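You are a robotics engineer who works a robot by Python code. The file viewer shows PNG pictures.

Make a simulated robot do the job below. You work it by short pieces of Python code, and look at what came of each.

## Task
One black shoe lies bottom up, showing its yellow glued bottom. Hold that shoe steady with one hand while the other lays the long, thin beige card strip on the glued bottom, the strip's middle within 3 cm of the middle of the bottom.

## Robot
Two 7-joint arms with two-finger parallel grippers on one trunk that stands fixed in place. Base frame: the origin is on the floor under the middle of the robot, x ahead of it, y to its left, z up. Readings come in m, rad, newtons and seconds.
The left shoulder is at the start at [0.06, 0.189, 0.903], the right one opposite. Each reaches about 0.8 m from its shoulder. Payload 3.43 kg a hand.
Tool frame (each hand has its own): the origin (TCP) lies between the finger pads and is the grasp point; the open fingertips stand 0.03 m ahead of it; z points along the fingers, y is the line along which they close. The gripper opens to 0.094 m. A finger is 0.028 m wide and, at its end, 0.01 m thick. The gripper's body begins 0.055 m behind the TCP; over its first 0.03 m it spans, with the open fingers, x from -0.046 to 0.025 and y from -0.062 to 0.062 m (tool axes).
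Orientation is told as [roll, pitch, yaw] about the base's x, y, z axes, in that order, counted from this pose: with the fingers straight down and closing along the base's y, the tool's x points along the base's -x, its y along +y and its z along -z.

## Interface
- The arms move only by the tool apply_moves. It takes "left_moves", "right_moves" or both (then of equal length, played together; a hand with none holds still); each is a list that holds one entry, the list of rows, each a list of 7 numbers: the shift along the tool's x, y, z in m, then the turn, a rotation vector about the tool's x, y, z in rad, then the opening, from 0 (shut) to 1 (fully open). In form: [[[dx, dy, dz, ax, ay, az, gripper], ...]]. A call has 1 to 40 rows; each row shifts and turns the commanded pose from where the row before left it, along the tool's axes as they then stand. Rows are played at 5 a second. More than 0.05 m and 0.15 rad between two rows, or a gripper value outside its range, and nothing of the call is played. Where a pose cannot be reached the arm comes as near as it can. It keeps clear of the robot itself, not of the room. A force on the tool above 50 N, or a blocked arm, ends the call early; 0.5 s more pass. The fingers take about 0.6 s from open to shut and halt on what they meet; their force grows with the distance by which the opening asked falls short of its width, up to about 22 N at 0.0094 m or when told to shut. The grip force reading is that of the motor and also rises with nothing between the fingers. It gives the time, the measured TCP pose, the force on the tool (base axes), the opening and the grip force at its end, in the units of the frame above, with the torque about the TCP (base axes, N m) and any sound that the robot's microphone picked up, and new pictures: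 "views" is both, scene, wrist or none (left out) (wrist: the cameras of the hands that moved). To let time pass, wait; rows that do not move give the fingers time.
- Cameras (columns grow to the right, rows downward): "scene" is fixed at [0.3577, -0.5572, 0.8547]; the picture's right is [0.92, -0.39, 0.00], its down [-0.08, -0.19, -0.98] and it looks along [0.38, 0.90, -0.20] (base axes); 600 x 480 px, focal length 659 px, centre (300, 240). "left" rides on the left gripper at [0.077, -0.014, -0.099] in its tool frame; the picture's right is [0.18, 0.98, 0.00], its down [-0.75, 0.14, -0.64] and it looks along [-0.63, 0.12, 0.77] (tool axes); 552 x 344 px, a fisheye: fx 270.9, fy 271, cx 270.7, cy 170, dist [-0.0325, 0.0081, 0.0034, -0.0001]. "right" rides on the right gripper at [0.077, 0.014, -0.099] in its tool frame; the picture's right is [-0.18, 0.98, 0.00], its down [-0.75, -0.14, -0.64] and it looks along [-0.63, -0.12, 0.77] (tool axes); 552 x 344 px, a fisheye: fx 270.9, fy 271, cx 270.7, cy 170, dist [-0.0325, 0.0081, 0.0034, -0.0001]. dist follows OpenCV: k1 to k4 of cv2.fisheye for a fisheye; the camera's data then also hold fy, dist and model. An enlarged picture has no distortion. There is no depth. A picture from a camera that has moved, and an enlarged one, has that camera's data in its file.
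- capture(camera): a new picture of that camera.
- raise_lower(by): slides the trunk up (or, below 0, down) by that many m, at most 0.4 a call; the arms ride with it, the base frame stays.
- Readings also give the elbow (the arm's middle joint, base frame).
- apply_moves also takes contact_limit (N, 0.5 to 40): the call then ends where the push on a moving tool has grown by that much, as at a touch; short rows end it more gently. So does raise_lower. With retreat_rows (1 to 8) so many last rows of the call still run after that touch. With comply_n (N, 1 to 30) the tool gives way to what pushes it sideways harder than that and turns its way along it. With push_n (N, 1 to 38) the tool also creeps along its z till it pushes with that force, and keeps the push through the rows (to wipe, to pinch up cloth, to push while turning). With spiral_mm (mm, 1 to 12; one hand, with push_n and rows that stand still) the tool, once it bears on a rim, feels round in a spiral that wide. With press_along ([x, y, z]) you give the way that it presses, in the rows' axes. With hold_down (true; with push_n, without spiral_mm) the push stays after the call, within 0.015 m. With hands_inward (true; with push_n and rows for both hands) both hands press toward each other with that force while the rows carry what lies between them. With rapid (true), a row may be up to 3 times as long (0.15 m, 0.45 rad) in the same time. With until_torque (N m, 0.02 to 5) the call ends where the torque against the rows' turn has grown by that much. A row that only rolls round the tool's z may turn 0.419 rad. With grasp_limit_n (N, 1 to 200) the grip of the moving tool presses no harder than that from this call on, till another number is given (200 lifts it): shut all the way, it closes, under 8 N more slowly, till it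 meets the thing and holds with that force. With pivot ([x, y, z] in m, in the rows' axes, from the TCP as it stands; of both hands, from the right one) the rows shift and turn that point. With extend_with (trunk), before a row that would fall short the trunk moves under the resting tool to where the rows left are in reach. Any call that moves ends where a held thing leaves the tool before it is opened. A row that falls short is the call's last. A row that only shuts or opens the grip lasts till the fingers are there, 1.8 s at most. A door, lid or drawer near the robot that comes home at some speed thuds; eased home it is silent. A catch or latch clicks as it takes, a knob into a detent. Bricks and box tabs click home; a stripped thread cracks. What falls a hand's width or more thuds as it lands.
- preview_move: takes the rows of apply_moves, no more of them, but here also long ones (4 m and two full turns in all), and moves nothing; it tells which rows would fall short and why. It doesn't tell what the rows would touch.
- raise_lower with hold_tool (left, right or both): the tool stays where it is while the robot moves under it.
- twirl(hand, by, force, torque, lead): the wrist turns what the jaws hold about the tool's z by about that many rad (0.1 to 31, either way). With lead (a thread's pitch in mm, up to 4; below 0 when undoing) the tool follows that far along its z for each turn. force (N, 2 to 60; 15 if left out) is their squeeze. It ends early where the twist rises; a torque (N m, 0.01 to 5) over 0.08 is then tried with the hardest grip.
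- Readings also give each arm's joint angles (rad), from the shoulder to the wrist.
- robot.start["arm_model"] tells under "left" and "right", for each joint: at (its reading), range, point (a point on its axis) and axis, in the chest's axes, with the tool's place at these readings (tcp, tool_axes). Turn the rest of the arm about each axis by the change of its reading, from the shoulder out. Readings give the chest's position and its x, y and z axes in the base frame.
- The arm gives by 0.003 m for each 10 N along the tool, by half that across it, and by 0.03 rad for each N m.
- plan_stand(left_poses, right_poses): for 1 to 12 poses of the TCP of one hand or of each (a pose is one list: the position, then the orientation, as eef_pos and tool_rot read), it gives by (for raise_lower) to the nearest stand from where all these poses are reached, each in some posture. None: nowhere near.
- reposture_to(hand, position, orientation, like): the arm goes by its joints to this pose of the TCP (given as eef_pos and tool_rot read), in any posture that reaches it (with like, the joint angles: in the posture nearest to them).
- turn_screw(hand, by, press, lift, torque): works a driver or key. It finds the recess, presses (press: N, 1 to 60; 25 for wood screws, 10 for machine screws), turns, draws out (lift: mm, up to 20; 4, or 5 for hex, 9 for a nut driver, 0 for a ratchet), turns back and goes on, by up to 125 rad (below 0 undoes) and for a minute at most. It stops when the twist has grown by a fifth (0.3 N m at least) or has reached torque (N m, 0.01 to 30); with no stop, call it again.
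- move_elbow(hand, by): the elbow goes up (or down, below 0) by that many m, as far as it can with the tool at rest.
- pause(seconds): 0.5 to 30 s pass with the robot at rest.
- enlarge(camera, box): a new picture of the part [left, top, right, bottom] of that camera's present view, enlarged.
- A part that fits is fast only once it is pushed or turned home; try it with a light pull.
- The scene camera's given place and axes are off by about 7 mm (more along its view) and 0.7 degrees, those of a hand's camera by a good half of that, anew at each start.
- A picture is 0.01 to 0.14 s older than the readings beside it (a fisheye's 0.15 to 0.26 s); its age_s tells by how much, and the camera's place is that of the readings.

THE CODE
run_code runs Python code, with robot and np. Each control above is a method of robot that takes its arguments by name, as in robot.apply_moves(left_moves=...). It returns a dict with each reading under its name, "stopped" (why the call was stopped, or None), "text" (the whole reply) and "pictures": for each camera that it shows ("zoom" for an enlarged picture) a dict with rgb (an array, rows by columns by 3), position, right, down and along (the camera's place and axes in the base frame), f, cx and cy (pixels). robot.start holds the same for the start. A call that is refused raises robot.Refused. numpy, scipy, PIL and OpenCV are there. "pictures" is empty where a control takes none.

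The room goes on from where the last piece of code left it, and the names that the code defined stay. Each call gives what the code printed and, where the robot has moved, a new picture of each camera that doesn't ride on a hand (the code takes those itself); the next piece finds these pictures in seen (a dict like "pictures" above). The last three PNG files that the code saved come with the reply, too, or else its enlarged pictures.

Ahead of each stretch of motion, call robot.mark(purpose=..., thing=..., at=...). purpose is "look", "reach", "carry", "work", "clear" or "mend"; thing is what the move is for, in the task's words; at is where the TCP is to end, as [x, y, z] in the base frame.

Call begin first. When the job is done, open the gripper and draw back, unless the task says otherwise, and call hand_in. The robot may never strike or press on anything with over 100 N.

Request:
begin()

```text
The code runs in /workdir/runs/start0.
t: 0.0
left_eef_pos: [0.444, 0.3021, 0.7758]
left_tool_rot: [0.0, 0.001, -0.001]
left_wrist_force: [-0.5, 0.7, 0.3]
left_ft_torque: [0.0, 0.01, -0.01]
left_opening: 0.094
left_finger_force: 0.1
left_joint angles: [0.284, 0.374, 0.314, 1.682, 0.0, 0.77, -0.286]
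left_elbow: [0.2362, 0.2406, 1.1505]
right_eef_pos: [0.4673, -0.1181, 0.7871]
right_tool_rot: [0.0, 0.002, -0.001]
right_wrist_force: [-0.5, -0.4, 0.4]
right_ft_torque: [0.0, 0.03, -0.01]
right_opening: 0.0942
right_finger_force: 0.1
right_joint angles: [-0.173, 0.307, 0.471, 1.501, 0.0, 0.86, 0.173]
right_elbow: [0.2442, -0.1578, 1.1431]
trunk travel left (down, up): [-0.475, 0.515]
chest position: [0.0021, 0.0004, 0.9033]
chest axes: [[1.0, -0.0002, -0.0017], [0.0002, 1.0, -0.0005], [0.0017, 0.0005, 1.0]]
at 0 s; pictures: scene
```

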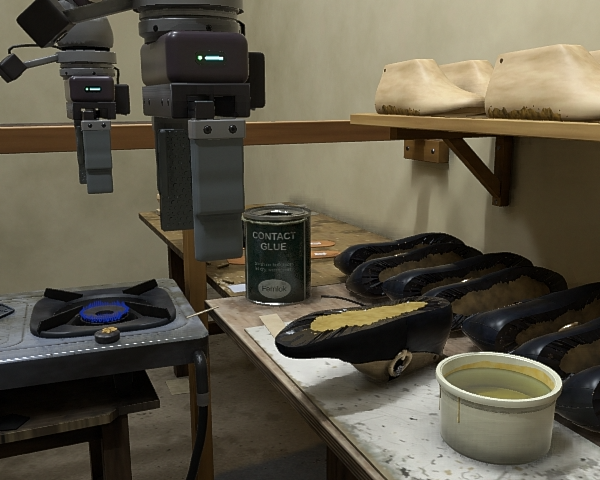

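```python
from PIL import Image
import cv2, json
print(robot.start.keys())
pics={}
for c in ['scene','left','right']:
    r=robot.capture(camera=c)
    p=r['pictures'][c]
    pics[c]=p
    print(c,{k:v for k,v in p.items() if k!='rgb'})
    im=Image.fromarray(p['rgb']); im=im.resize((im.width*2,im.height*2),Image.LANCZOS); im.save(f'{c}0.png')
print(robot.start['arm_model'])
```

```text
dict_keys(['stopped', 'text', 't', 'left_eef_pos', 'left_tool_rot', 'left_wrist_force', 'left_ft_torque', 'left_opening', 'left_finger_force', 'left_joint angles', 'left_elbow', 'right_eef_pos', 'right_tool_rot', 'right_wrist_force', 'right_ft_torque', 'right_opening', 'right_finger_force', 'right_joint angles', 'right_elbow', 'trunk travel left (down, up)', 'chest position', 'chest axes', 'pictures', 'arm_model'])
scene {'position': array([ 0.3577, -0.5572,  0.8547]), 'right': array([ 0.9201, -0.3916,  0.    ]), 'down': array([-0.0801, -0.1882, -0.9789]), 'along': array([ 0.3834,  0.9007, -0.2045]), 'f': 659.4, 'cx': 300.0, 'cy': 240.0, 'age_s': 0.08}
left {'position': array([0.3664, 0.2866, 0.876 ]), 'right': array([-1.840e-01,  9.829e-01, -3.000e-04]), 'down': array([0.7533, 0.1412, 0.6424]), 'along': array([ 0.6314,  0.1179, -0.7664]), 'f': 270.9, 'cx': 270.7, 'cy': 170.0, 'fy': 271.0, 'dist': array([-0.0325,  0.0081,  0.0034, -0.0001]), 'model': 'fisheye', 'age_s': 0.213}
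right {'position': array([ 0.3901, -0.1025,  0.8869]), 'right': array([ 1.845e-01,  9.829e-01, -2.000e-04]), 'down': array([ 0.7543, -0.1415,  0.6412]), 'along': array([ 0.6301, -0.1184, -0.7674]), 'f': 270.9, 'cx': 270.7, 'cy': 170.0, 'fy': 271.0, 'dist': array([-0.0325,  0.0081,  0.0034, -0.0001]), 'model': 'fisheye', 'age_s': 0.234}
{'left': {'at': [0.28536, 0.37263, 0.31486, 1.68302, 0.00017, 0.77039, -0.28571], 'range': [[-2.25147, 2.25147], [-0.31416, 2.70526], [-0.45379, 1.65806], [0.03491, 2.56563], [-2.86234, 2.86234], [-2.00713, 0.95993], [-3.00197, 3.00197]], 'point': [[0.0586, 0.1884, -0.0994], [0.0584, 0.1884, 0.0006], [0.1137, 0.2046, 0.1486], [0.2359, 0.2404, 0.2495], [0.3177, 0.2644, 0.2117], [0.4409, 0.3005, 0.08], [0.4411, 0.3006, 0.01]], 'axis': [[-0.0017, -0.0005, 1.0], [-0.2814, 0.9596, 0.0], [-0.2814, 0.9596, 0.0], [-0.2814, 0.9596, 0.0], [-0.6699, -0.1965, 0.716], [-0.2816, 0.9595, -0.0001], [-0.0023, -0.0006, 1.0]], 'slides': [False, False, False, False, False, False, False], 'tcp': [0.4414, 0.3007, -0.125], 'tool_axes': [[-1.0, 0.0003, -0.0023], [0.0003, 1.0, 0.0006], [0.0023, 0.0006, -1.0]]}, 'right': {'at': [-0.17226, 0.30788, 0.47141, 1.50046, -0.00017, 0.86115, 0.17261], 'range': [[-2.25147, 2.25147], [-0.31416, 2.70526], [-0.45379, 1.65806], [0.03491, 2.56563], [-2.86234, 2.86234], [-2.00713, 0.95993], [-3.00197, 3.00197]], 'point': [[0.0586, -0.1892, -0.0996], [0.0584, -0.1893, 0.0004], [0.1056, -0.1811, 0.1518], [0.2397, -0.1578, 0.2406], [0.3267, -0.1426, 0.2107], [0.4644, -0.1186, 0.0912], [0.4646, -0.1186, 0.0212]], 'axis': [[0.0017, 0.0005, -1.0], [-0.1715, 0.9852, 0.0002], [-0.1715, 0.9852, 0.0002], [-0.1715, 0.9852, 0.0002], [0.7488, 0.1305, -0.6498], [-0.1717, 0.9852, 0.0], [0.0024, 0.0004, -1.0]], 'slides': [False, False, False, False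, False, False, False], 'tcp': [0.4649, -0.1186, -0.1138], 'tool_axes': [[-1.0, 0.0001, -0.0024], [0.0001, 1.0, 0.0004], [0.0024, 0.0004, -1.0]]}}
at 0 s; pictures: scene0.png, left0.png, right0.png
```

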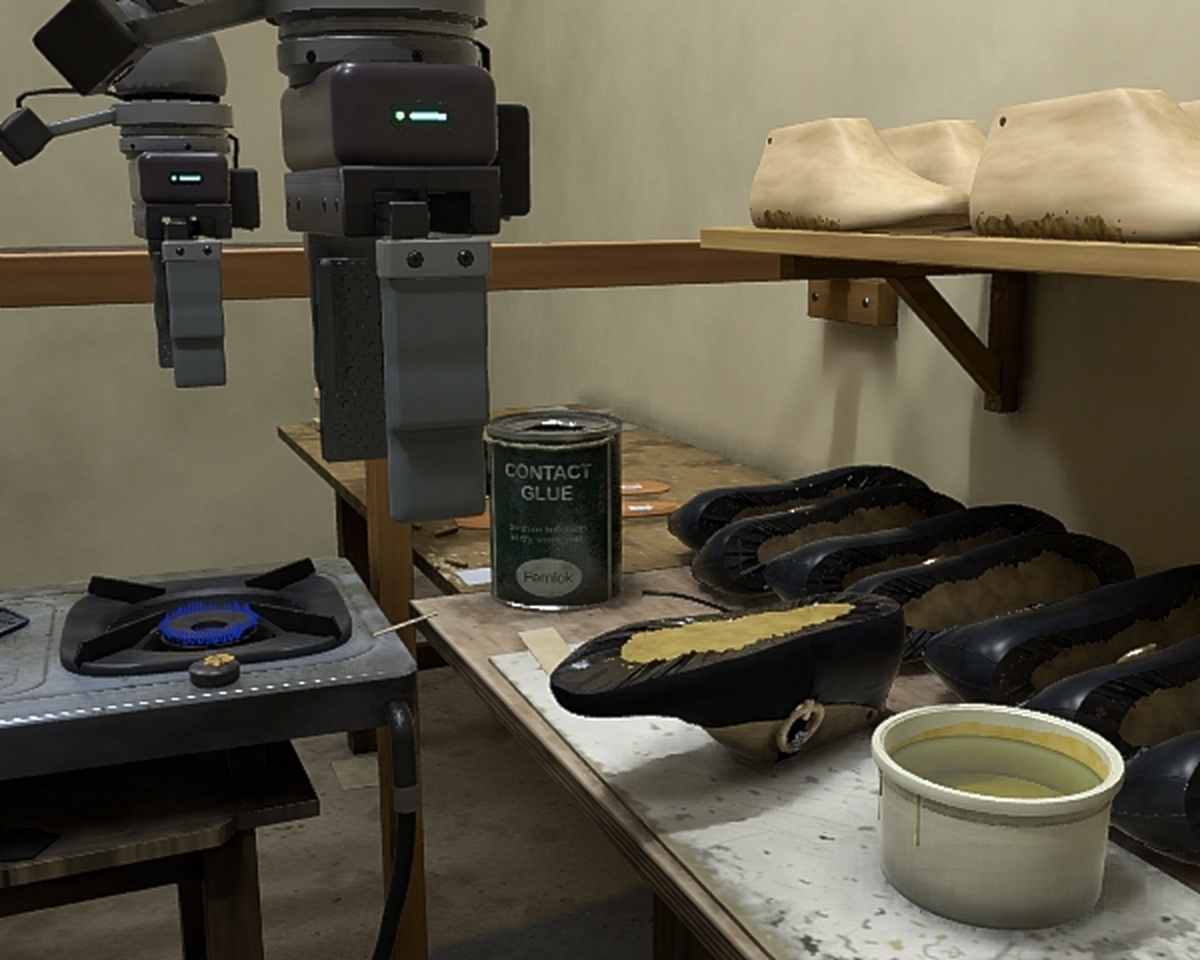

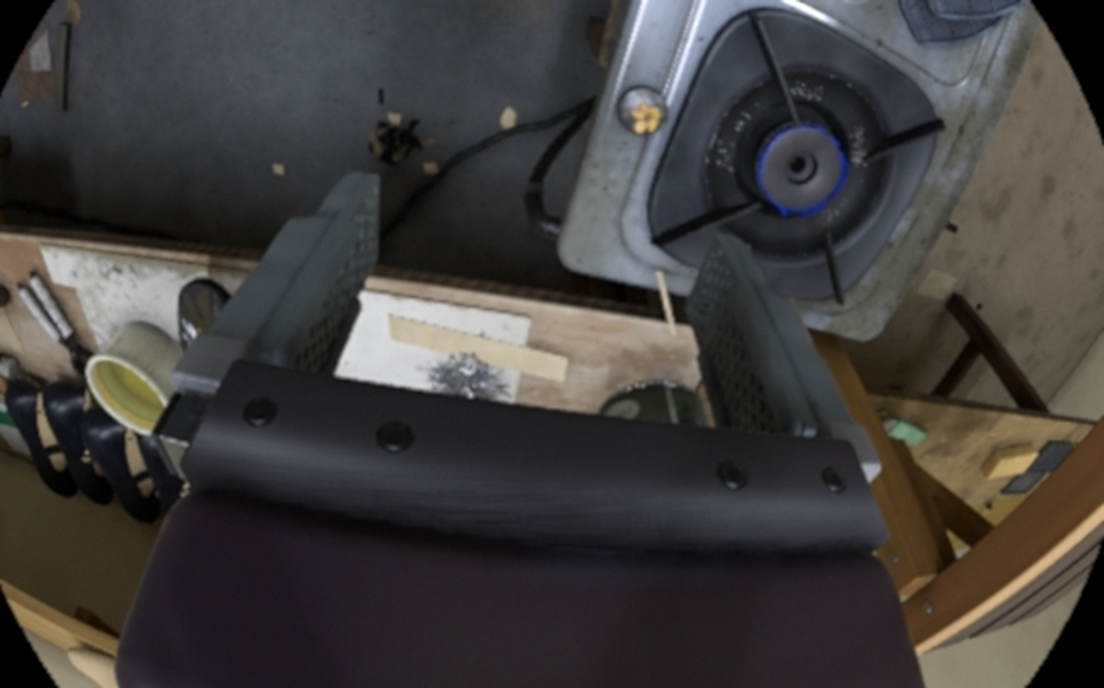

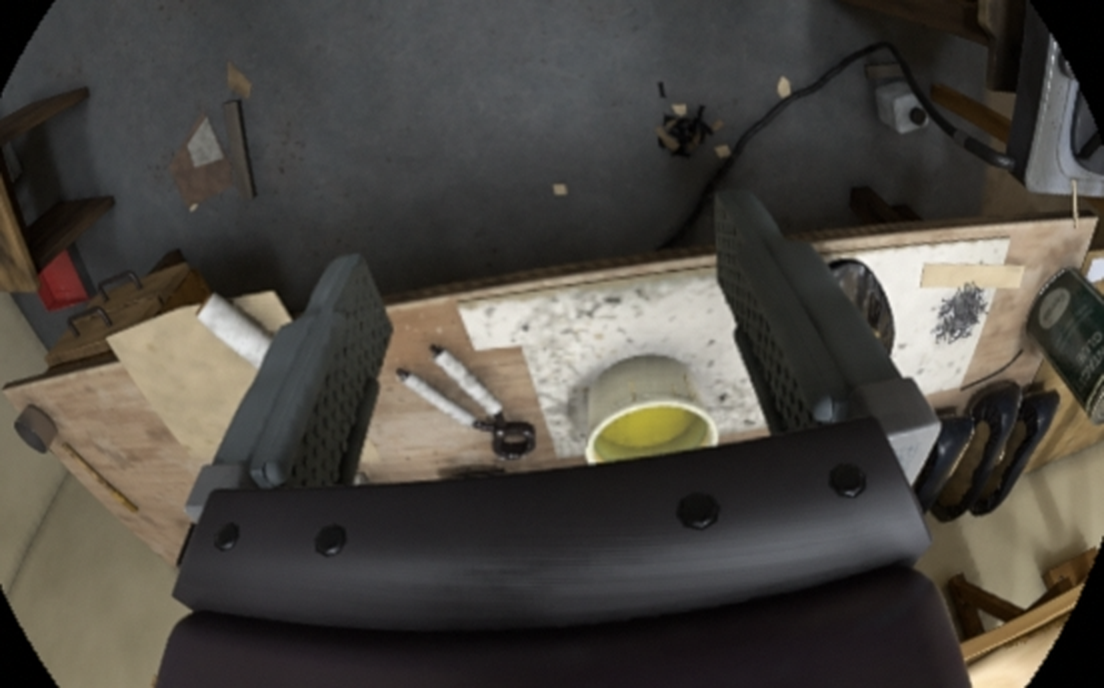

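```python
def zoom(cam,box,name):
    r=robot.enlarge(camera=cam,box=box)
    p=r['pictures']['zoom']
    Image.fromarray(p['rgb']).save(name)
    print(name,p['rgb'].shape,{k:v for k,v in p.items() if k!='rgb'})
    return p
z1=zoom('scene',[240,260,480,420],'z1.png')
z2=zoom('left',[170,120,330,220],'z2.png')
z3=zoom('right',[390,90,550,210],'z3.png')
```

```text
z1.png (480, 600, 3) {'position': array([ 0.3577, -0.5572,  0.8547]), 'right': array([ 0.9201, -0.3916,  0.    ]), 'down': array([-0.0801, -0.1882, -0.9789]), 'along': array([ 0.3834,  0.9007, -0.2045]), 'f': 1648.5, 'cx': 150.0, 'cy': -10.0, 'age_s': 0.08}
z2.png (552, 552, 3) {'position': array([0.3664, 0.2866, 0.876 ]), 'right': array([-1.840e-01,  9.829e-01, -3.000e-04]), 'down': array([0.7533, 0.1412, 0.6424]), 'along': array([ 0.6314,  0.1179, -0.7664]), 'f': 886.5, 'cx': 351.7, 'cy': 275.8, 'age_s': 0.213}
z3.png (552, 552, 3) {'position': array([ 0.3901, -0.1025,  0.8869]), 'right': array([ 1.845e-01,  9.829e-01, -2.000e-04]), 'down': array([ 0.7543, -0.1415,  0.6412]), 'along': array([ 0.6301, -0.1184, -0.7674]), 'f': 395.6, 'cx': -188.3, 'cy': 331.1, 'age_s': 0.234}
at 0 s; pictures: z1.png, z2.png, z3.png
```

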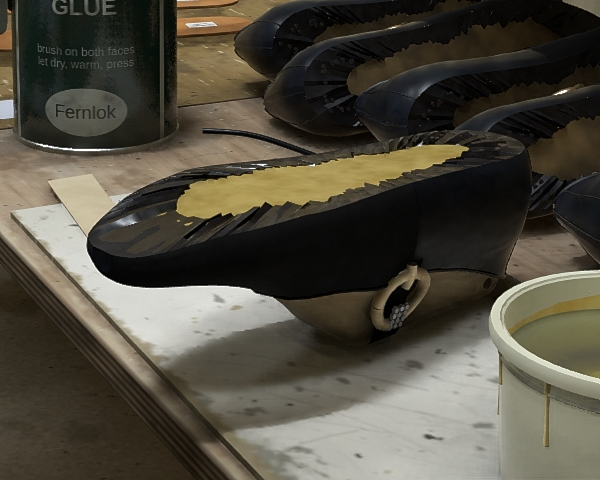

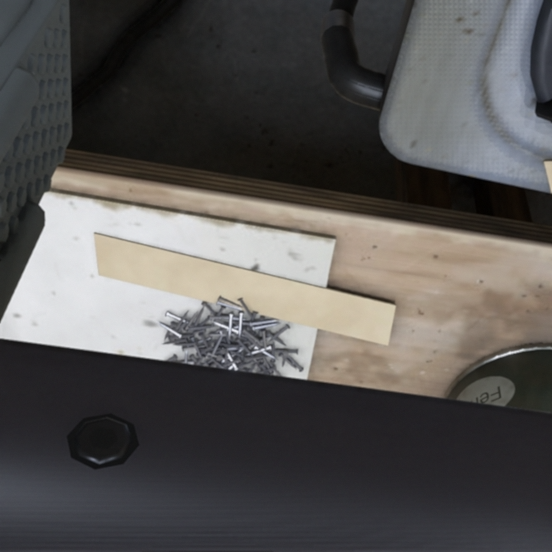

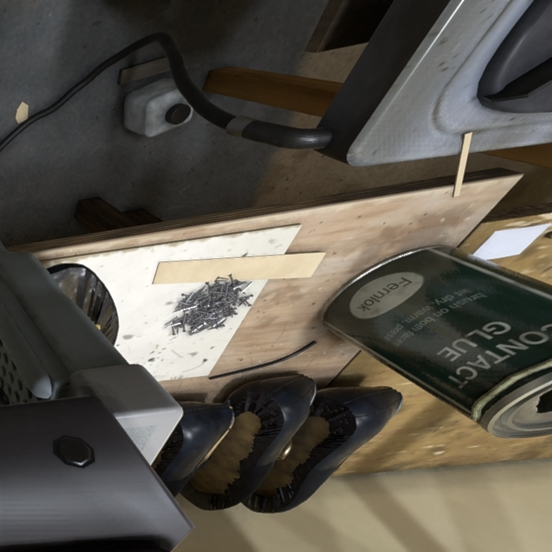

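```python
def ray(p,uv):
    u,v=uv
    x=(u-p['cx'])/p['f']; y=(v-p['cy'])/p.get('fy',p['f'])
    if p.get('model')=='fisheye':
        pt=cv2.fisheye.undistortPoints(np.array([[[u,v]]],float),np.array([[p['f'],0,p['cx']],[0,p['fy'],p['cy']],[0,0,1]]),np.array(p['dist'],float))
        x,y=pt[0,0]
    d=x*np.array(p['right'])+y*np.array(p['down'])+np.array(p['along'])
    return np.array(p['position'],float),d/np.linalg.norm(d)
def proj(p,X):
    X=np.array(X,float)-p['position']
    c=np.array([X@p['right'],X@p['down'],X@p['along']])
    if p.get('model')=='fisheye':
        r=np.hypot(c[0],c[1]); th=np.arctan2(r,c[2]); k=p['dist']
        td=th*(1+k[0]*th**2+k[1]*th**4+k[2]*th**6+k[3]*th**8)
        return np.array([p['cx']+p['f']*td*c[0]/r,p['cy']+p['fy']*td*c[1]/r])
    return np.array([p['cx']+p['f']*c[0]/c[2],p['cy']+p['f']*c[1]/c[2]])
def tri(*obs):
    A=np.zeros((3,3));b=np.zeros(3);rs=[]
    for p,uv in obs:
        o,d=ray(p,uv);M=np.eye(3)-np.outer(d,d);A+=M;b+=M@o;rs.append((o,M))
    X=np.linalg.solve(A,b)
    return X,[round(float(np.linalg.norm(M@(X-o))),4) for o,M in rs]
def onz(p,uv,z):
    o,d=ray(p,uv);return o+d*(z-o[2])/d[2]
np.set_printoptions(precision=4,suppress=True)
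print('A',tri((z2,(95,233)),(z3,(159,262))))
print('B',tri((z2,(99,275)),(z3,(153,284))))
print('C',tri((z2,(395,304)),(z3,(326,253))), tri((z2,(395,304)),(z3,(326,253)),(z1,(48,181))))
print('D',tri((z2,(389,345)),(z3,(311,277))), tri((z2,(389,345)),(z3,(311,277)),(z1,(92,174))))
print('board corner',tri((z2,(335,238)),(z3,(301,225))),tri((z2,(335,238)),(z3,(301,225)),(z1,(11,212))))
z4=zoom('scene',[250,295,330,355],'z4.png')
z5=zoom('left',[185,145,295,205],'z5.png')
z6=zoom('left',[60,120,140,200],'z6.png')
```

```text
A (array([0.6556, 0.2102, 0.5266]), [0.004, 0.004])
B (array([0.6822, 0.2125, 0.5278]), [0.0042, 0.0042])
C (array([0.6715, 0.3663, 0.5307]), [0.0045, 0.0045]) (array([0.6773, 0.3683, 0.5277]), [0.0069, 0.0037, 0.0054])
D (array([0.7016, 0.3697, 0.5301]), [0.0041, 0.0041]) (array([0.7078, 0.3717, 0.527 ]), [0.0066, 0.0036, 0.0055])
board corner (array([0.6358, 0.328 , 0.528 ]), [0.0041, 0.0041]) (array([0.6405, 0.3292, 0.5255]), [0.0064, 0.0032, 0.0051])
z4.png (480, 600, 3) {'position': array([ 0.3577, -0.5572,  0.8547]), 'right': array([ 0.9201, -0.3916,  0.    ]), 'down': array([-0.0801, -0.1882, -0.9789]), 'along': array([ 0.3834,  0.9007, -0.2045]), 'f': 4945.5, 'cx': 375.0, 'cy': -397.5, 'age_s': 0.08}
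z5.png (552, 552, 3) {'position': array([0.3664, 0.2866, 0.876 ]), 'right': array([-0.184 ,  0.9829, -0.0003]), 'down': array([0.7533, 0.1412, 0.6424]), 'along': array([ 0.6314,  0.1179, -0.7664]), 'f': 1311.1, 'cx': 433.2, 'cy': 250.4, 'age_s': 0.213}
z6.png (552, 552, 3) {'position': array([0.3664, 0.2866, 0.876 ]), 'right': array([-0.184 ,  0.9829, -0.0003]), 'down': array([0.7533, 0.1412, 0.6424]), 'along': array([ 0.6314,  0.1179, -0.7664]), 'f': 1103.5, 'cx': 1134.8, 'cy': 330.6, 'age_s': 0.213}
at 0 s; pictures: z4.png, z5.png, z6.png
```

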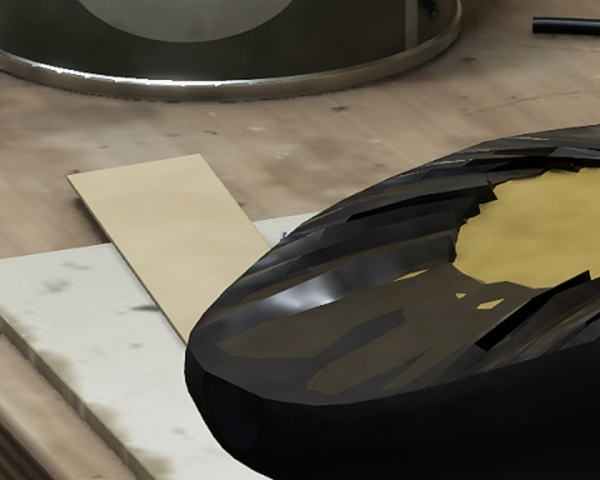

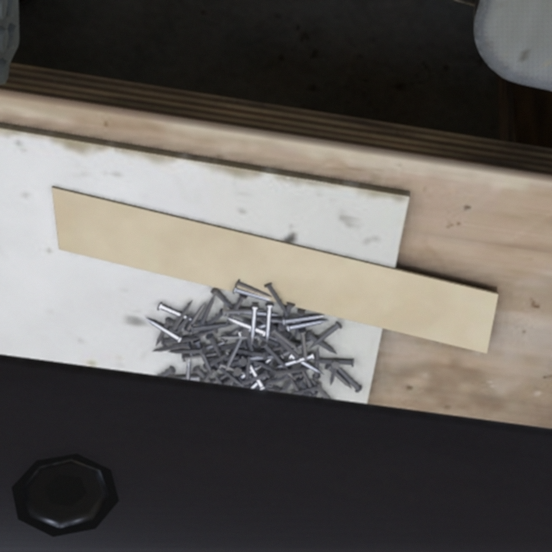

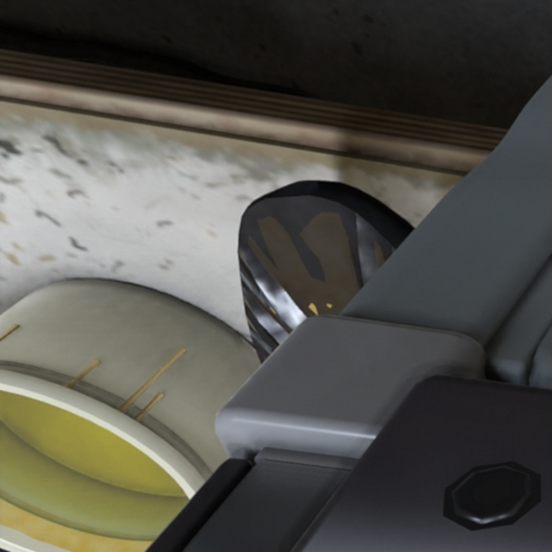

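```python
z7=zoom('right',[400,115,470,185],'z7.png')
z8=zoom('scene',[265,280,375,368],'z8.png')
z9=zoom('scene',[360,280,470,390],'z9.png')
```

```text
z7.png (552, 552, 3) {'position': array([ 0.3901, -0.1025,  0.8869]), 'right': array([ 0.1845,  0.9829, -0.0002]), 'down': array([ 0.7543, -0.1415,  0.6412]), 'along': array([ 0.6301, -0.1184, -0.7674]), 'f': 1306.5, 'cx': -682.7, 'cy': 400.5, 'age_s': 0.234}
z8.png (480, 600, 3) {'position': array([ 0.3577, -0.5572,  0.8547]), 'right': array([ 0.9201, -0.3916,  0.    ]), 'down': array([-0.0801, -0.1882, -0.9789]), 'along': array([ 0.3834,  0.9007, -0.2045]), 'f': 3596.7, 'cx': 190.9, 'cy': -218.2, 'age_s': 0.08}
z9.png (480, 600, 3) {'position': array([ 0.3577, -0.5572,  0.8547]), 'right': array([ 0.9201, -0.3916,  0.    ]), 'down': array([-0.0801, -0.1882, -0.9789]), 'along': array([ 0.3834,  0.9007, -0.2045]), 'f': 2877.4, 'cx': -201.8, 'cy': -174.5, 'age_s': 0.08}
at 0 s; pictures: z7.png, z8.png, z9.png
```

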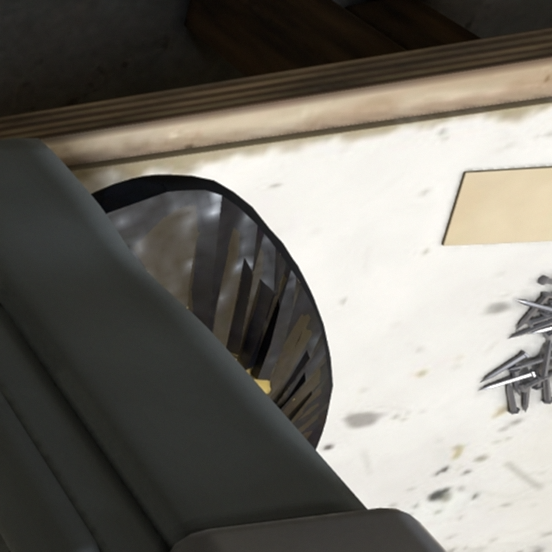

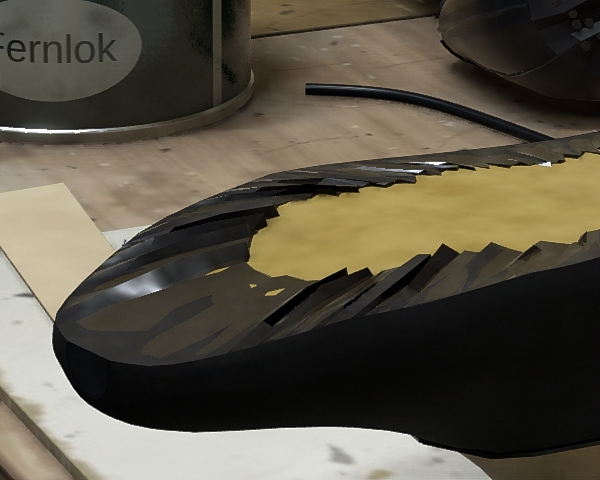

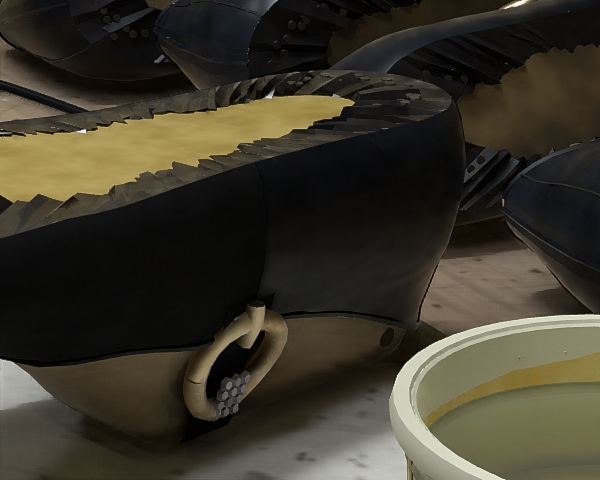

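```python
print('fleck',tri((z4,(490,305)),(z6,(313,307))))
print('fleck2',tri((z4,(461,296)),(z6,(329,308))))
print('toe',tri((z4,(190,345)),(z6,(315,192)),(z7,(150,195))))
print('toe2',tri((z6,(315,181)),(z7,(150,178))))
S=pics['scene']
for name,uv in [('last front',(160,445)),('last back',(400,352))]:
    print(name,onz(z9,uv,0.527))
for z in (0.59,0.60,0.61,0.62):
    print(z,'yellow front',onz(z8,(249,255),z),'yellow back',onz(z9,(354,102),z),'heel',onz(z9,(452,98),z))
# bowl
for uv in [(440,440),(497,463),(551,445)]: print('bowl base',onz(S,uv,0.527))
for uv in [(246,298),(279,305),(310,298)]: print('tin base',onz(S,uv,0.523))
for z in (0.60,0.62,0.64):print('bowl rim',onz(S,(436,370),z),onz(S,(561,385),z))
L=pics['left'];R=pics['right']
print('bowl ctr', tri((S,(498,375)),(R,(326,222)),(L,(63,196))))
print('tin top', tri((S,(277,212)),(z3,(530,415))))
for z in (0.80,0.82,0.83,0.84): print('shelf',onz(S,(350,115),z),onz(S,(599,123),z))
```

```text
fleck (array([0.6377, 0.0671, 0.6028]), [0.0056, 0.0056])
fleck2 (array([0.636 , 0.0727, 0.6031]), [0.0049, 0.0049])
toe (array([0.5958, 0.0753, 0.5991]), [0.0054, 0.0073, 0.0035])
toe2 (array([0.5933, 0.0748, 0.592 ]), [0.0041, 0.0041])
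last front [0.738  0.0828 0.527 ]
last back [0.8371 0.1128 0.527 ]
0.59 yellow front [0.6656 0.1335 0.59  ] yellow back [0.8484 0.1582 0.59  ] heel [0.8786 0.1499 0.59  ]
0.6 yellow front [0.654  0.1074 0.6   ] yellow back [0.8298 0.1312 0.6   ] heel [0.8589 0.1232 0.6   ]
0.61 yellow front [0.6424 0.0813 0.61  ] yellow back [0.8113 0.1042 0.61  ] heel [0.8393 0.0964 0.61  ]
0.62 yellow front [0.6307 0.0552 0.62  ] yellow back [0.7927 0.0772 0.62  ] heel [0.8196 0.0697 0.62  ]
bowl base [ 0.7201 -0.0602  0.527 ]
bowl base [ 0.7439 -0.1166  0.527 ]
bowl base [ 0.8141 -0.1108  0.527 ]
tin base [0.7013 0.4886 0.523 ]
tin base [0.7392 0.4287 0.523 ]
tin base [0.8032 0.4452 0.523 ]
bowl rim [ 0.7149 -0.0556  0.6   ] [ 0.8006 -0.1298  0.6   ]
bowl rim [ 0.6868 -0.095   0.62  ] [ 0.7659 -0.1634  0.62  ]
bowl rim [ 0.6588 -0.1344  0.64  ] [ 0.7311 -0.197   0.64  ]
bowl ctr (array([ 0.7667, -0.0765,  0.5877]), [0.0083, 0.0038, 0.0115])
tin top (array([0.7257, 0.3907, 0.6919]), [0.0058, 0.0058])
shelf [1.7108 2.0622 0.8   ] [1.8043 0.7859 0.8   ]
shelf [1.2161 1.1045 0.82  ] [1.2754 0.2948 0.82  ]
shelf [0.9687 0.6256 0.83  ] [1.0109 0.0493 0.83  ]
shelf [0.7213 0.1467 0.84  ] [ 0.7465 -0.1962  0.84  ]
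at 0 s; pictures: none, as the robot has not moved
```

```python
z10=zoom('scene',[150,180,260,268],'z10.png')
z11=zoom('scene',[60,130,140,200],'z11.png')
z12=zoom('scene',[235,300,295,348],'z12.png')
```

```text
z10.png (480, 600, 3) {'position': array([ 0.3577, -0.5572,  0.8547]), 'right': array([ 0.9201, -0.3916,  0.    ]), 'down': array([-0.0801, -0.1882, -0.9789]), 'along': array([ 0.3834,  0.9007, -0.2045]), 'f': 3596.7, 'cx': 818.2, 'cy': 327.3, 'age_s': 0.08}
z11.png (480, 600, 3) {'position': array([ 0.3577, -0.5572,  0.8547]), 'right': array([ 0.9201, -0.3916,  0.    ]), 'down': array([-0.0801, -0.1882, -0.9789]), 'along': array([ 0.3834,  0.9007, -0.2045]), 'f': 4521.6, 'cx': 1671.4, 'cy': 754.3, 'age_s': 0.08}
z12.png (480, 600, 3) {'position': array([ 0.3577, -0.5572,  0.8547]), 'right': array([ 0.9201, -0.3916,  0.    ]), 'down': array([-0.0801, -0.1882, -0.9789]), 'along': array([ 0.3834,  0.9007, -0.2045]), 'f': 6593.9, 'cx': 650.0, 'cy': -600.0, 'age_s': 0.08}
at 0 s; pictures: z10.png, z11.png, z12.png
```

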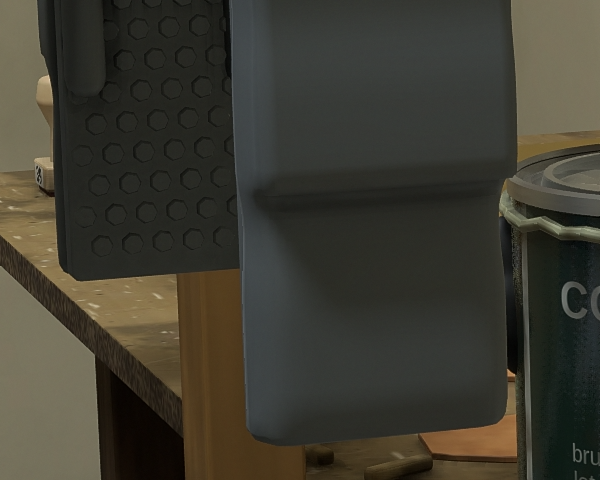

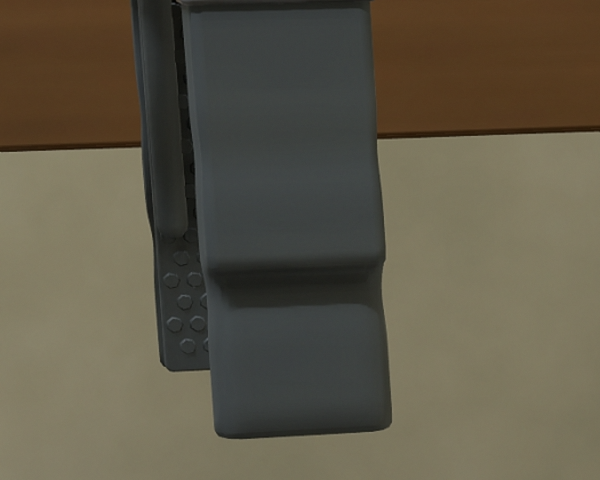

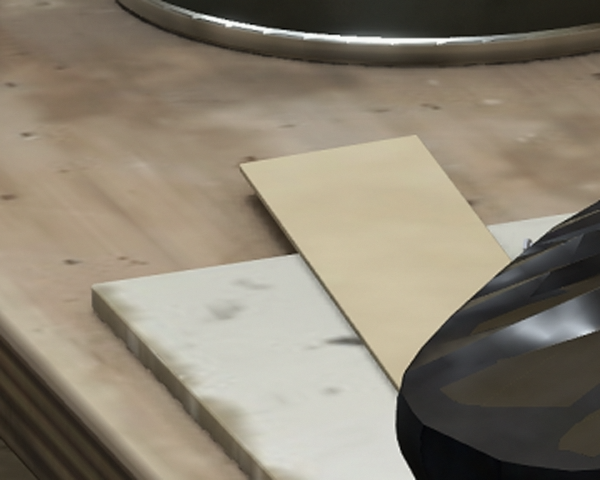

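```python
z13=zoom('left',[140,70,220,150],'z13.png')
z14=zoom('left',[320,100,400,180],'z14.png')
z15=zoom('left',[205,155,270,205],'z15.png')
```

```text
z13.png (552, 552, 3) {'position': array([0.3664, 0.2866, 0.876 ]), 'right': array([-0.184 ,  0.9829, -0.0003]), 'down': array([0.7533, 0.1412, 0.6424]), 'along': array([ 0.6314,  0.1179, -0.7664]), 'f': 1490.4, 'cx': 834.8, 'cy': 650.8, 'age_s': 0.213}
z14.png (552, 552, 3) {'position': array([0.3664, 0.2866, 0.876 ]), 'right': array([-0.184 ,  0.9829, -0.0003]), 'down': array([0.7533, 0.1412, 0.6424]), 'along': array([ 0.6314,  0.1179, -0.7664]), 'f': 1569.6, 'cx': -289.7, 'cy': 471.9, 'age_s': 0.213}
z15.png (552, 552, 3) {'position': array([0.3664, 0.2866, 0.876 ]), 'right': array([-0.184 ,  0.9829, -0.0003]), 'down': array([0.7533, 0.1412, 0.6424]), 'along': array([ 0.6314,  0.1179, -0.7664]), 'f': 2059.2, 'cx': 535.1, 'cy': 197.3, 'age_s': 0.213}
at 0 s; pictures: z13.png, z14.png, z15.png
```

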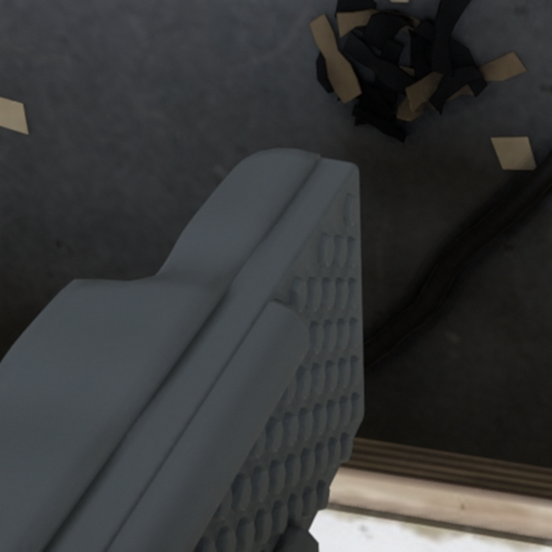

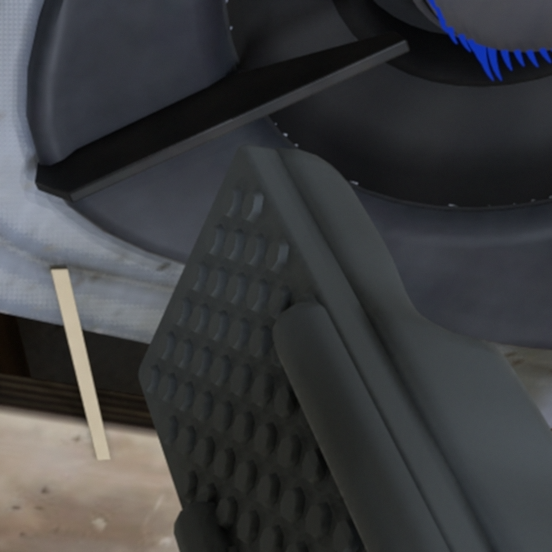

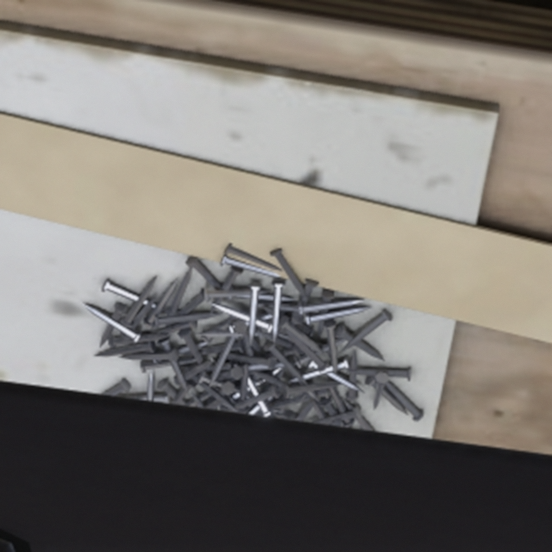

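```python
z16=zoom('right',[140,110,220,190],'z16.png')
z17=zoom('right',[325,80,405,160],'z17.png')
z18=zoom('scene',[150,270,270,366],'z18.png')
for X in [(0.014,-0.047,0.03),(-0.014,-0.047,0.03),(0.014,0.047,0.03),(-0.014,0.047,0.03)]:
    from scipy.spatial.transform import Rotation as Rot
    R0=np.diag([-1.,1,-1])
    def Rof(rpy): return Rot.from_euler('xyz',rpy).as_matrix()@R0
    PL=np.array(robot.start['left_eef_pos'])+Rof(robot.start['left_tool_rot'])@X
    PR=np.array(robot.start['right_eef_pos'])+Rof(robot.start['right_tool_rot'])@X
    print(X,'L',proj(z13,PL),proj(z14,PL),'R',proj(z16,PR),proj(z17,PR),'scene',proj(z11,PL),proj(z10,PR))
```

```text
z16.png (552, 552, 3) {'position': array([ 0.3901, -0.1025,  0.8869]), 'right': array([ 0.1845,  0.9829, -0.0002]), 'down': array([ 0.7543, -0.1415,  0.6412]), 'along': array([ 0.6301, -0.1184, -0.7674]), 'f': 1580.7, 'cx': 851.9, 'cy': 407.2, 'age_s': 0.234}
z17.png (552, 552, 3) {'position': array([ 0.3901, -0.1025,  0.8869]), 'right': array([ 0.1845,  0.9829, -0.0002]), 'down': array([ 0.7543, -0.1415,  0.6412]), 'along': array([ 0.6301, -0.1184, -0.7674]), 'f': 1498.4, 'cx': -305.3, 'cy': 590.9, 'age_s': 0.234}
z18.png (480, 600, 3) {'position': array([ 0.3577, -0.5572,  0.8547]), 'right': array([ 0.9201, -0.3916,  0.    ]), 'down': array([-0.0801, -0.1882, -0.9789]), 'along': array([ 0.3834,  0.9007, -0.2045]), 'f': 3297.0, 'cx': 750.0, 'cy': -150.0, 'age_s': 0.08}
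(0.014, -0.047, 0.03) L [368.5756 210.5297] [-780.6997    8.2337] R [314.9643 118.932 ] [-814.2799  317.6408] scene [215.6081 453.0519] [241.5877 450.7909]
(-0.014, -0.047, 0.03) L [372.0291 465.2608] [-777.0626  276.5013] R [422.1167 352.6547] [-712.7064  539.1946] scene [382.3812 444.5135] [476.762  428.9709]
(0.014, 0.047, 0.03) L [1338.4221  378.83  ] [240.6846 185.4775] R [1347.7361  -58.7193] [164.7201 149.239 ] scene [166.2695 390.1317] [ 73.2275 300.8945]
(-0.014, 0.047, 0.03) L [1237.6263  598.3107] [134.5326 416.6214] R [1343.5079  212.363 ] [160.7121 406.2073] scene [317.5387 383.1866] [272.5431 285.9144]
at 0 s; pictures: z16.png, z17.png, z18.png
```

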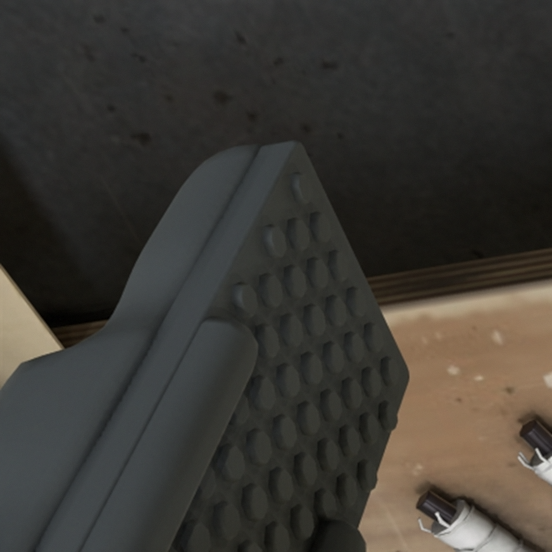

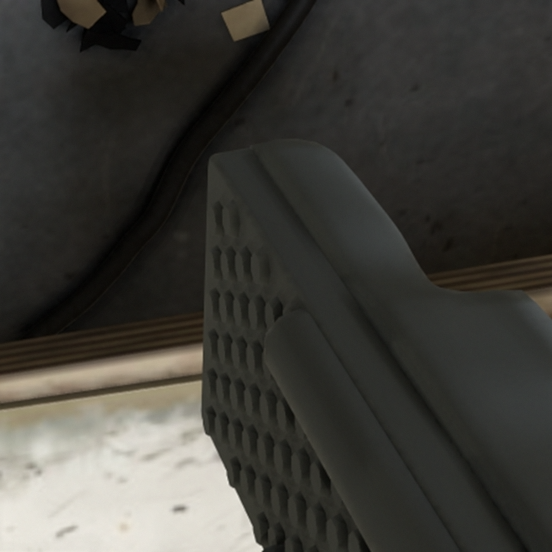

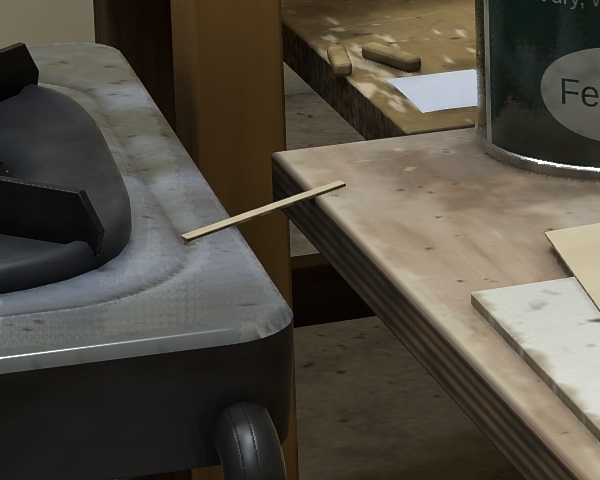

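```python
from scipy.optimize import least_squares
def pose_of(r,h): return np.array(r[h+'_eef_pos'],float),Rof(r[h+'_tool_rot'])
for p,n in [(z1,'scene'),(z4,'scene'),(z8,'scene'),(z9,'scene'),(z10,'scene'),(z11,'scene'),(z12,'scene'),(z18,'scene'),(S,'scene'),
            (z2,'left'),(z5,'left'),(z6,'left'),(z13,'left'),(z14,'left'),(z15,'left'),(L,'left'),(z3,'right'),(z7,'right'),(z16,'right'),(z17,'right'),(R,'right')]:
    p['cam']=n
def corr(p,e):
    # e: 6 numbers in camera axes (shift, rotvec)
    M=np.stack([p['right'],p['down'],p['along']],1).astype(float)
    q=dict(p); q['position']=np.array(p['position'])+M@e[:3]
    M2=M@Rot.from_rotvec(e[3:]).as_matrix()
    q['right'],q['down'],q['along']=M2.T
    return q
pL,RL=pose_of(robot.start,'left');pR,RR=pose_of(robot.start,'right')
a=0.0138
fixed=[(z13,(357,163),pL+RL@(a,-0.047,0.03),1),(z13,(364,418),pL+RL@(-a,-0.047,0.03),1),
(z14,(243,147),pL+RL@(a,0.047,0.03),1),(z14,(139,378),pL+RL@(-a,0.047,0.03),1),
(z16,(299,141),pR+RR@(a,-0.047,0.03),1),(z16,(409,375),pR+RR@(-a,-0.047,0.03),1),
(z17,(209,155),pR+RR@(a,0.047,0.03),1),(z17,(203,430),pR+RR@(-a,0.047,0.03),1),
(z10,(70,281),pR+RR@(a,0.047,0.03),2),(z10,(508,423),pR+RR@(-a,-0.056,0.03),2),(z10,(260,446),pR+RR@(a,-0.056,0.03),2),
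(z11,(165,371),pL+RL@(a,0.047,0.03),2),(z11,(393,429),pL+RL@(-a,-0.056,0.03),2),(z11,(222,439),pL+RL@(a,-0.056,0.03),2)]
pts={'A':[(z5,(52,187)),(z7,(465,172))],'B':[(z5,(59,249)),(z7,(443,245))],
'C':[(z5,(498,293)),(z3,(326,253)),(z12,(240,164))],'D':[(z5,(487,353)),(z3,(311,277)),(z12,(416,135))],
'board':[(z5,(409,194)),(z3,(301,225)),(z12,(93,286))],
's1':[(z14,(59,268)),(z3,(468,134)),(z18,(184,236))],'s2':[(z14,(102,460)),(z3,(457,196)),(z18,(345,183))],
'scrap':[(z13,(514,153)),(z17,(245,21))],'fl1':[(z4,(490,305)),(z6,(313,307))],'fl2':[(z4,(461,296)),(z6,(329,308))],
'bench':[(z18,(275,154)),(z3,(523,175))],'cable':[(z8,(306,89)),(z3,(315,343))]}
cams=['scene','left','right']
def bundle(fixed,pts,extra=None,verbose=True):
    names=list(pts)
    x0=np.concatenate([np.zeros(18)]+[tri(*pts[n])[0] for n in names])
    def res(x):
        E={c:x[6*i:6*i+6] for i,c in enumerate(cams)}
        P={n:x[18+3*i:21+3*i] for i,n in enumerate(names)}
        r=[]
        for c in cams:
            s=1 if c=='scene' else 0.6
            r+=list(E[c][:3]/(0.005*s))+list(E[c][3:]/(0.009*s))
        for p,uv,X,w in fixed:
            q=corr(p,E[p['cam']]); d=np.linalg.norm(X-q['position'])
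            r+=list((proj(q,X)-uv)/p['f']*d/(0.0004*w))
        for n in names:
            for p,uv in pts[n]:
                q=corr(p,E[p['cam']])
                sig=0.0012 if p['cam']=='scene' else 0.002
                r+=list((proj(q,P[n])-uv)/p['f']/sig)
        if extra: r+=extra(P)
        return np.array(r)
    s=least_squares(res,x0,x_scale=0.005,loss='soft_l1',f_scale=2)
    E={c:s.x[6*i:6*i+6] for i,c in enumerate(cams)}
    P={n:s.x[18+3*i:21+3*i] for i,n in enumerate(names)}
    if verbose:
        print('cost',s.cost,'max',np.abs(s.fun).max()); print(E)
        for n in names: print(n,P[n])
    return E,P,s
def extra(P): return [(P[k][2]-P['board'][2]-0.0011)/0.0005 for k in 'ABCD']+[(P['bench'][2]-P['board'][2]+0.004)/0.001,P['scrap'][2]/0.01]
E,P,s=bundle(fixed,pts,extra)
print(np.round(s.fun,1))
print('len',np.linalg.norm(P['A']-P['C']),np.linalg.norm(P['B']-P['D']),'w',np.linalg.norm(P['A']-P['B']),np.linalg.norm(P['C']-P['D']))
```

```text
cost 14.826499370435283 max 2.766903105379047
{'scene': array([ 0.0006,  0.0005,  0.0012, -0.0061, -0.0018,  0.0068]), 'left': array([ 0.0011,  0.0034,  0.0017, -0.003 , -0.0045, -0.0054]), 'right': array([-0.0012, -0.0029,  0.0083,  0.0008, -0.0004,  0.0013])}
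A [0.6613 0.2082 0.5219]
B [0.689  0.2108 0.522 ]
C [0.6803 0.3686 0.5221]
D [0.7102 0.3712 0.5221]
board [0.6429 0.3282 0.5209]
s1 [0.5791 0.4204 0.5186]
s2 [0.6394 0.4546 0.5193]
scrap [ 0.7527  0.1558 -0.0069]
fl1 [0.6398 0.067  0.6015]
fl2 [0.6382 0.0726 0.6019]
bench [0.6291 0.5003 0.5169]
cable [0.8186 0.4363 0.5195]
[ 0.1  0.1  0.2 -0.7 -0.2  0.8  0.4  1.1  0.6 -0.6 -0.8 -1.  -0.4 -1.
  2.8  0.1 -0.1  0.2  0.6 -0.3 -0.   0.8  0.2 -0.7 -0.6  0.2 -0.3 -0.5
  0.6  1.1  0.1  0.5 -0.7 -1.4  0.9 -0.1 -1.1 -0.1  0.5  0.   0.7 -0.3
 -1.   0.   0.1 -0.  -0.3 -0.3  0.3  0.4 -0.1 -0.2  0.2  0.2  0.3  0.5
 -0.3 -0.5  0.1  0.3  0.5 -0.1 -0.4  0.1 -0.3  0.2 -0.7  0.6  0.4 -0.3
  0.1  0.4 -0.2  0.1  0.2 -0.   0.4  0.6  0.4 -0.5 -0.3  0.7 -1.  -0.5
 -0.3 -0.1  0.3  0.1 -0.3  0.4 -0.1  0.4  0.2 -0.3  0.1 -0.3 -0.1 -0.
 -0.   0.1  0.5 -0.5 -0.  -0.5 -0.2 -0.1  0.3  0.3 -0.  -0.7]
len 0.16155954372226525 0.16180655604000185 w 0.027792760799256133 0.02996218366434383
at 0 s; pictures: none, as the robot has not moved
```

```python
AM=robot.start['arm_model']
CH=np.array(robot.start['chest position']);CA=np.array(robot.start['chest axes']).T
def fk(h,q,dz=0.,full=False):
    m=AM[h];Rr=np.eye(3);t=np.zeros(3);js=[]
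    for i in range(7):
        ax=np.array(m['axis'][i]);ax=ax/np.linalg.norm(ax);pt=np.array(m['point'][i])
        js.append(Rr@pt+t)
        Ri=Rot.from_rotvec(ax*(q[i]-m['at'][i])).as_matrix()
        t=Rr@(pt-Ri@pt)+t;Rr=Rr@Ri
    p=CH+CA@(Rr@np.array(m['tcp'])+t)+[0,0,dz];M=CA@Rr@np.array(m['tool_axes']).T
    if full: return p,M,[CH+CA@j+[0,0,dz] for j in js]
    return p,M
print(fk('left',AM['left']['at']),fk('right',AM['right']['at']))
def ik(h,p,M,q0,dz=None,marg=0.0):
    lo,hi=np.array(AM[h]['range']).T;lo=lo+marg;hi=hi-marg
    free=dz is None
    def res(x):
        pp,MM=fk(h,x[:7],x[7] if free else dz)
        return np.r_[(pp-p)*1000,Rot.from_matrix(MM@M.T).as_rotvec()*200]
    x0=np.clip(np.array(q0,float),lo+1e-3,hi-1e-3)
    if free: s=least_squares(res,np.r_[x0,-0.1],bounds=(np.r_[lo,-0.45],np.r_[hi,0.4]),max_nfev=80)
    else: s=least_squares(res,x0,bounds=(lo,hi),max_nfev=80)
    return s.x,np.linalg.norm(s.fun)
def hand(theta,tilt,roll=0):
    # theta: heading of fingers from +y toward +x (deg); tilt from straight down; camera on the under side
    yaw=np.radians(90-theta)
    return Rot.from_euler('z',yaw).as_matrix()@Rot.from_euler('x',np.radians(roll)).as_matrix()@Rot.from_euler('y',-np.radians(tilt)).as_matrix()@R0
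def rpy_of(M): return Rot.from_matrix(M@R0.T).as_euler('xyz')
Q=np.array([0.6925,0.350,0.518])
for th in (7,15,20,25,30):
  for t in (35,45,55):
    M=hand(th,t);p=Q-M@np.array([0.014,0,0.03])
    o=[]
    for q0 in ([0,1.3,0,0.6,0.8,0.9,0.5],[0,1.4,-0.1,0.5,-2.3,-1.3,-2.5],[0,1.4,-0.1,0.5,2.3,-1.3,2.5],[0,1.3,0,0.6,-0.8,0.9,0.5]):
        x,e=ik('left',p,M,q0);o.append((round(e,1),np.round(x,2)))
    o1=min(o[0],o[3],key=lambda a:a[0]);o2=min(o[1],o[2],key=lambda a:a[0])
    print(th,t,o1,o2)
```

```text
(array([0.4433, 0.3009, 0.7774]), array([[-1.    ,  0.0005,  0.0006],
       [ 0.0005,  1.    ,  0.0001],
       [-0.0006,  0.0001, -1.    ]])) (array([ 0.4668, -0.1183,  0.7888]), array([[-1.    ,  0.0003,  0.0007],
       [ 0.0003,  1.    , -0.0001],
       [-0.0007, -0.0001, -1.    ]]))
7 35 (np.float64(17.0), array([ 0.06,  1.57, -0.21,  0.34,  2.52, -1.3 , -1.65, -0.19])) (np.float64(133.4), array([ 0.28,  1.57, -0.21,  1.14, -2.86, -0.09, -2.41,  0.02]))
7 45 (np.float64(31.7), array([ 0.03,  1.57, -0.21,  0.75, -0.93,  0.96,  1.89, -0.1 ])) (np.float64(118.6), array([ 0.08,  1.57, -0.21,  1.34, -2.06,  0.6 , -3.  ,  0.  ]))
7 55 (np.float64(40.2), array([-0.  ,  1.57, -0.21,  0.84, -1.13,  0.96,  2.07, -0.1 ])) (np.float64(122.6), array([ 0.03,  1.57, -0.21,  1.37, -2.03,  0.78, -3.  , -0.02]))
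15 35 (np.float64(15.1), array([ 0.08,  1.57, -0.21,  0.65, -0.7 ,  0.96,  1.57, -0.1 ])) (np.float64(119.9), array([ 0.27,  1.57, -0.21,  1.15, -2.86, -0.04, -2.54,  0.01]))
15 45 (np.float64(0.0), array([ 0.02,  1.42, -0.14,  0.42,  2.35, -1.28, -1.68, -0.24])) (np.float64(107.6), array([ 0.11,  1.57, -0.21,  1.36, -2.2 ,  0.57, -3.  ,  0.01]))
15 55 (np.float64(0.0), array([-0.03,  1.24,  0.21,  0.29,  2.16, -1.29, -1.57, -0.27])) (np.float64(110.1), array([ 0.06,  1.57, -0.21,  1.39, -2.17,  0.76, -3.  , -0.01]))
20 35 (np.float64(6.6), array([ 0.08,  1.57, -0.21,  0.63, -0.68,  0.96,  1.48, -0.11])) (np.float64(111.0), array([ 0.27,  1.57, -0.21,  1.16, -2.86, -0.01, -2.62,  0.01]))
20 45 (np.float64(2.3), array([ 0.03,  1.57, -0.21,  0.71, -0.92,  0.96,  1.7 , -0.11])) (np.float64(100.7), array([ 0.12,  1.57, -0.21,  1.36, -2.29,  0.55, -3.  ,  0.01]))
20 55 (np.float64(0.0), array([-0.02,  1.74, -0.45,  0.82,  2.  , -1.02, -1.26, -0.12])) (np.float64(102.2), array([ 0.07,  1.57, -0.21,  1.4 , -2.25,  0.74, -3.  , -0.01]))
25 35 (np.float64(0.0), array([ 0.09,  1.25,  0.1 ,  0.51,  2.52, -1.03, -1.83, -0.19])) (np.float64(94.0), array([ 0.2 ,  1.57, -0.21,  1.29, -2.44,  0.3 , -3.  ,  0.02]))
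25 45 (np.float64(0.0), array([ 0.03,  1.64, -0.44,  0.93, -0.98,  0.86,  1.71, -0.11])) (np.float64(93.6), array([ 0.14,  1.57, -0.21,  1.36, -2.39,  0.52, -3.  ,  0.01]))
25 55 (np.float64(0.0), array([-0.01,  1.36,  0.26,  0.56, -1.22,  0.92,  1.92, -0.1 ])) (np.float64(94.5), array([ 0.09,  1.57, -0.21,  1.41, -2.34,  0.73, -3.  , -0.01]))
30 35 (np.float64(0.0), array([ 0.1 ,  1.51, -0.1 ,  0.68, -0.71,  0.8 ,  1.39, -0.08])) (np.float64(87.2), array([ 0.21,  1.57, -0.21,  1.27, -2.54,  0.25, -3.  ,  0.02]))
30 45 (np.float64(0.0), array([ 0.05,  1.44, -0.01,  0.81, -1.07,  0.74,  1.77, -0.08])) (np.float64(86.5), array([ 0.16,  1.57, -0.21,  1.35, -2.48,  0.49, -3.  ,  0.01]))
30 55 (np.float64(0.0), array([ 0.  ,  1.19,  0.23,  0.84, -1.32,  0.82,  2.  , -0.14])) (np.float64(86.7), array([ 0.11,  1.57, -0.21,  1.41, -2.43,  0.71, -3.  , -0.01]))
at 0 s; pictures: none, as the robot has not moved
```

```python
z19=zoom('right',[430,230,550,344],'z19.png')
z20=zoom('scene',[0,0,280,224],'z20.png')
z21=zoom('scene',[330,40,600,256],'z21.png')
for p,n in [(z19,'right'),(z20,'scene'),(z21,'scene')]: p['cam']=n
```

```text
z19.png (552, 552, 3) {'position': array([ 0.3901, -0.1025,  0.8869]), 'right': array([ 0.1845,  0.9829, -0.0002]), 'down': array([ 0.7543, -0.1415,  0.6412]), 'along': array([ 0.6301, -0.1184, -0.7674]), 'f': 293.0, 'cx': -76.4, 'cy': -76.4, 'age_s': 0.234}
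z20.png (480, 600, 3) {'position': array([ 0.3577, -0.5572,  0.8547]), 'right': array([ 0.9201, -0.3916,  0.    ]), 'down': array([-0.0801, -0.1882, -0.9789]), 'along': array([ 0.3834,  0.9007, -0.2045]), 'f': 1413.0, 'cx': 642.9, 'cy': 514.3, 'age_s': 0.08}
z21.png (480, 600, 3) {'position': array([ 0.3577, -0.5572,  0.8547]), 'right': array([ 0.9201, -0.3916,  0.    ]), 'down': array([-0.0801, -0.1882, -0.9789]), 'along': array([ 0.3834,  0.9007, -0.2045]), 'f': 1465.3, 'cx': -66.7, 'cy': 444.4, 'age_s': 0.08}
at 0 s; pictures: z19.png, z20.png, z21.png
```

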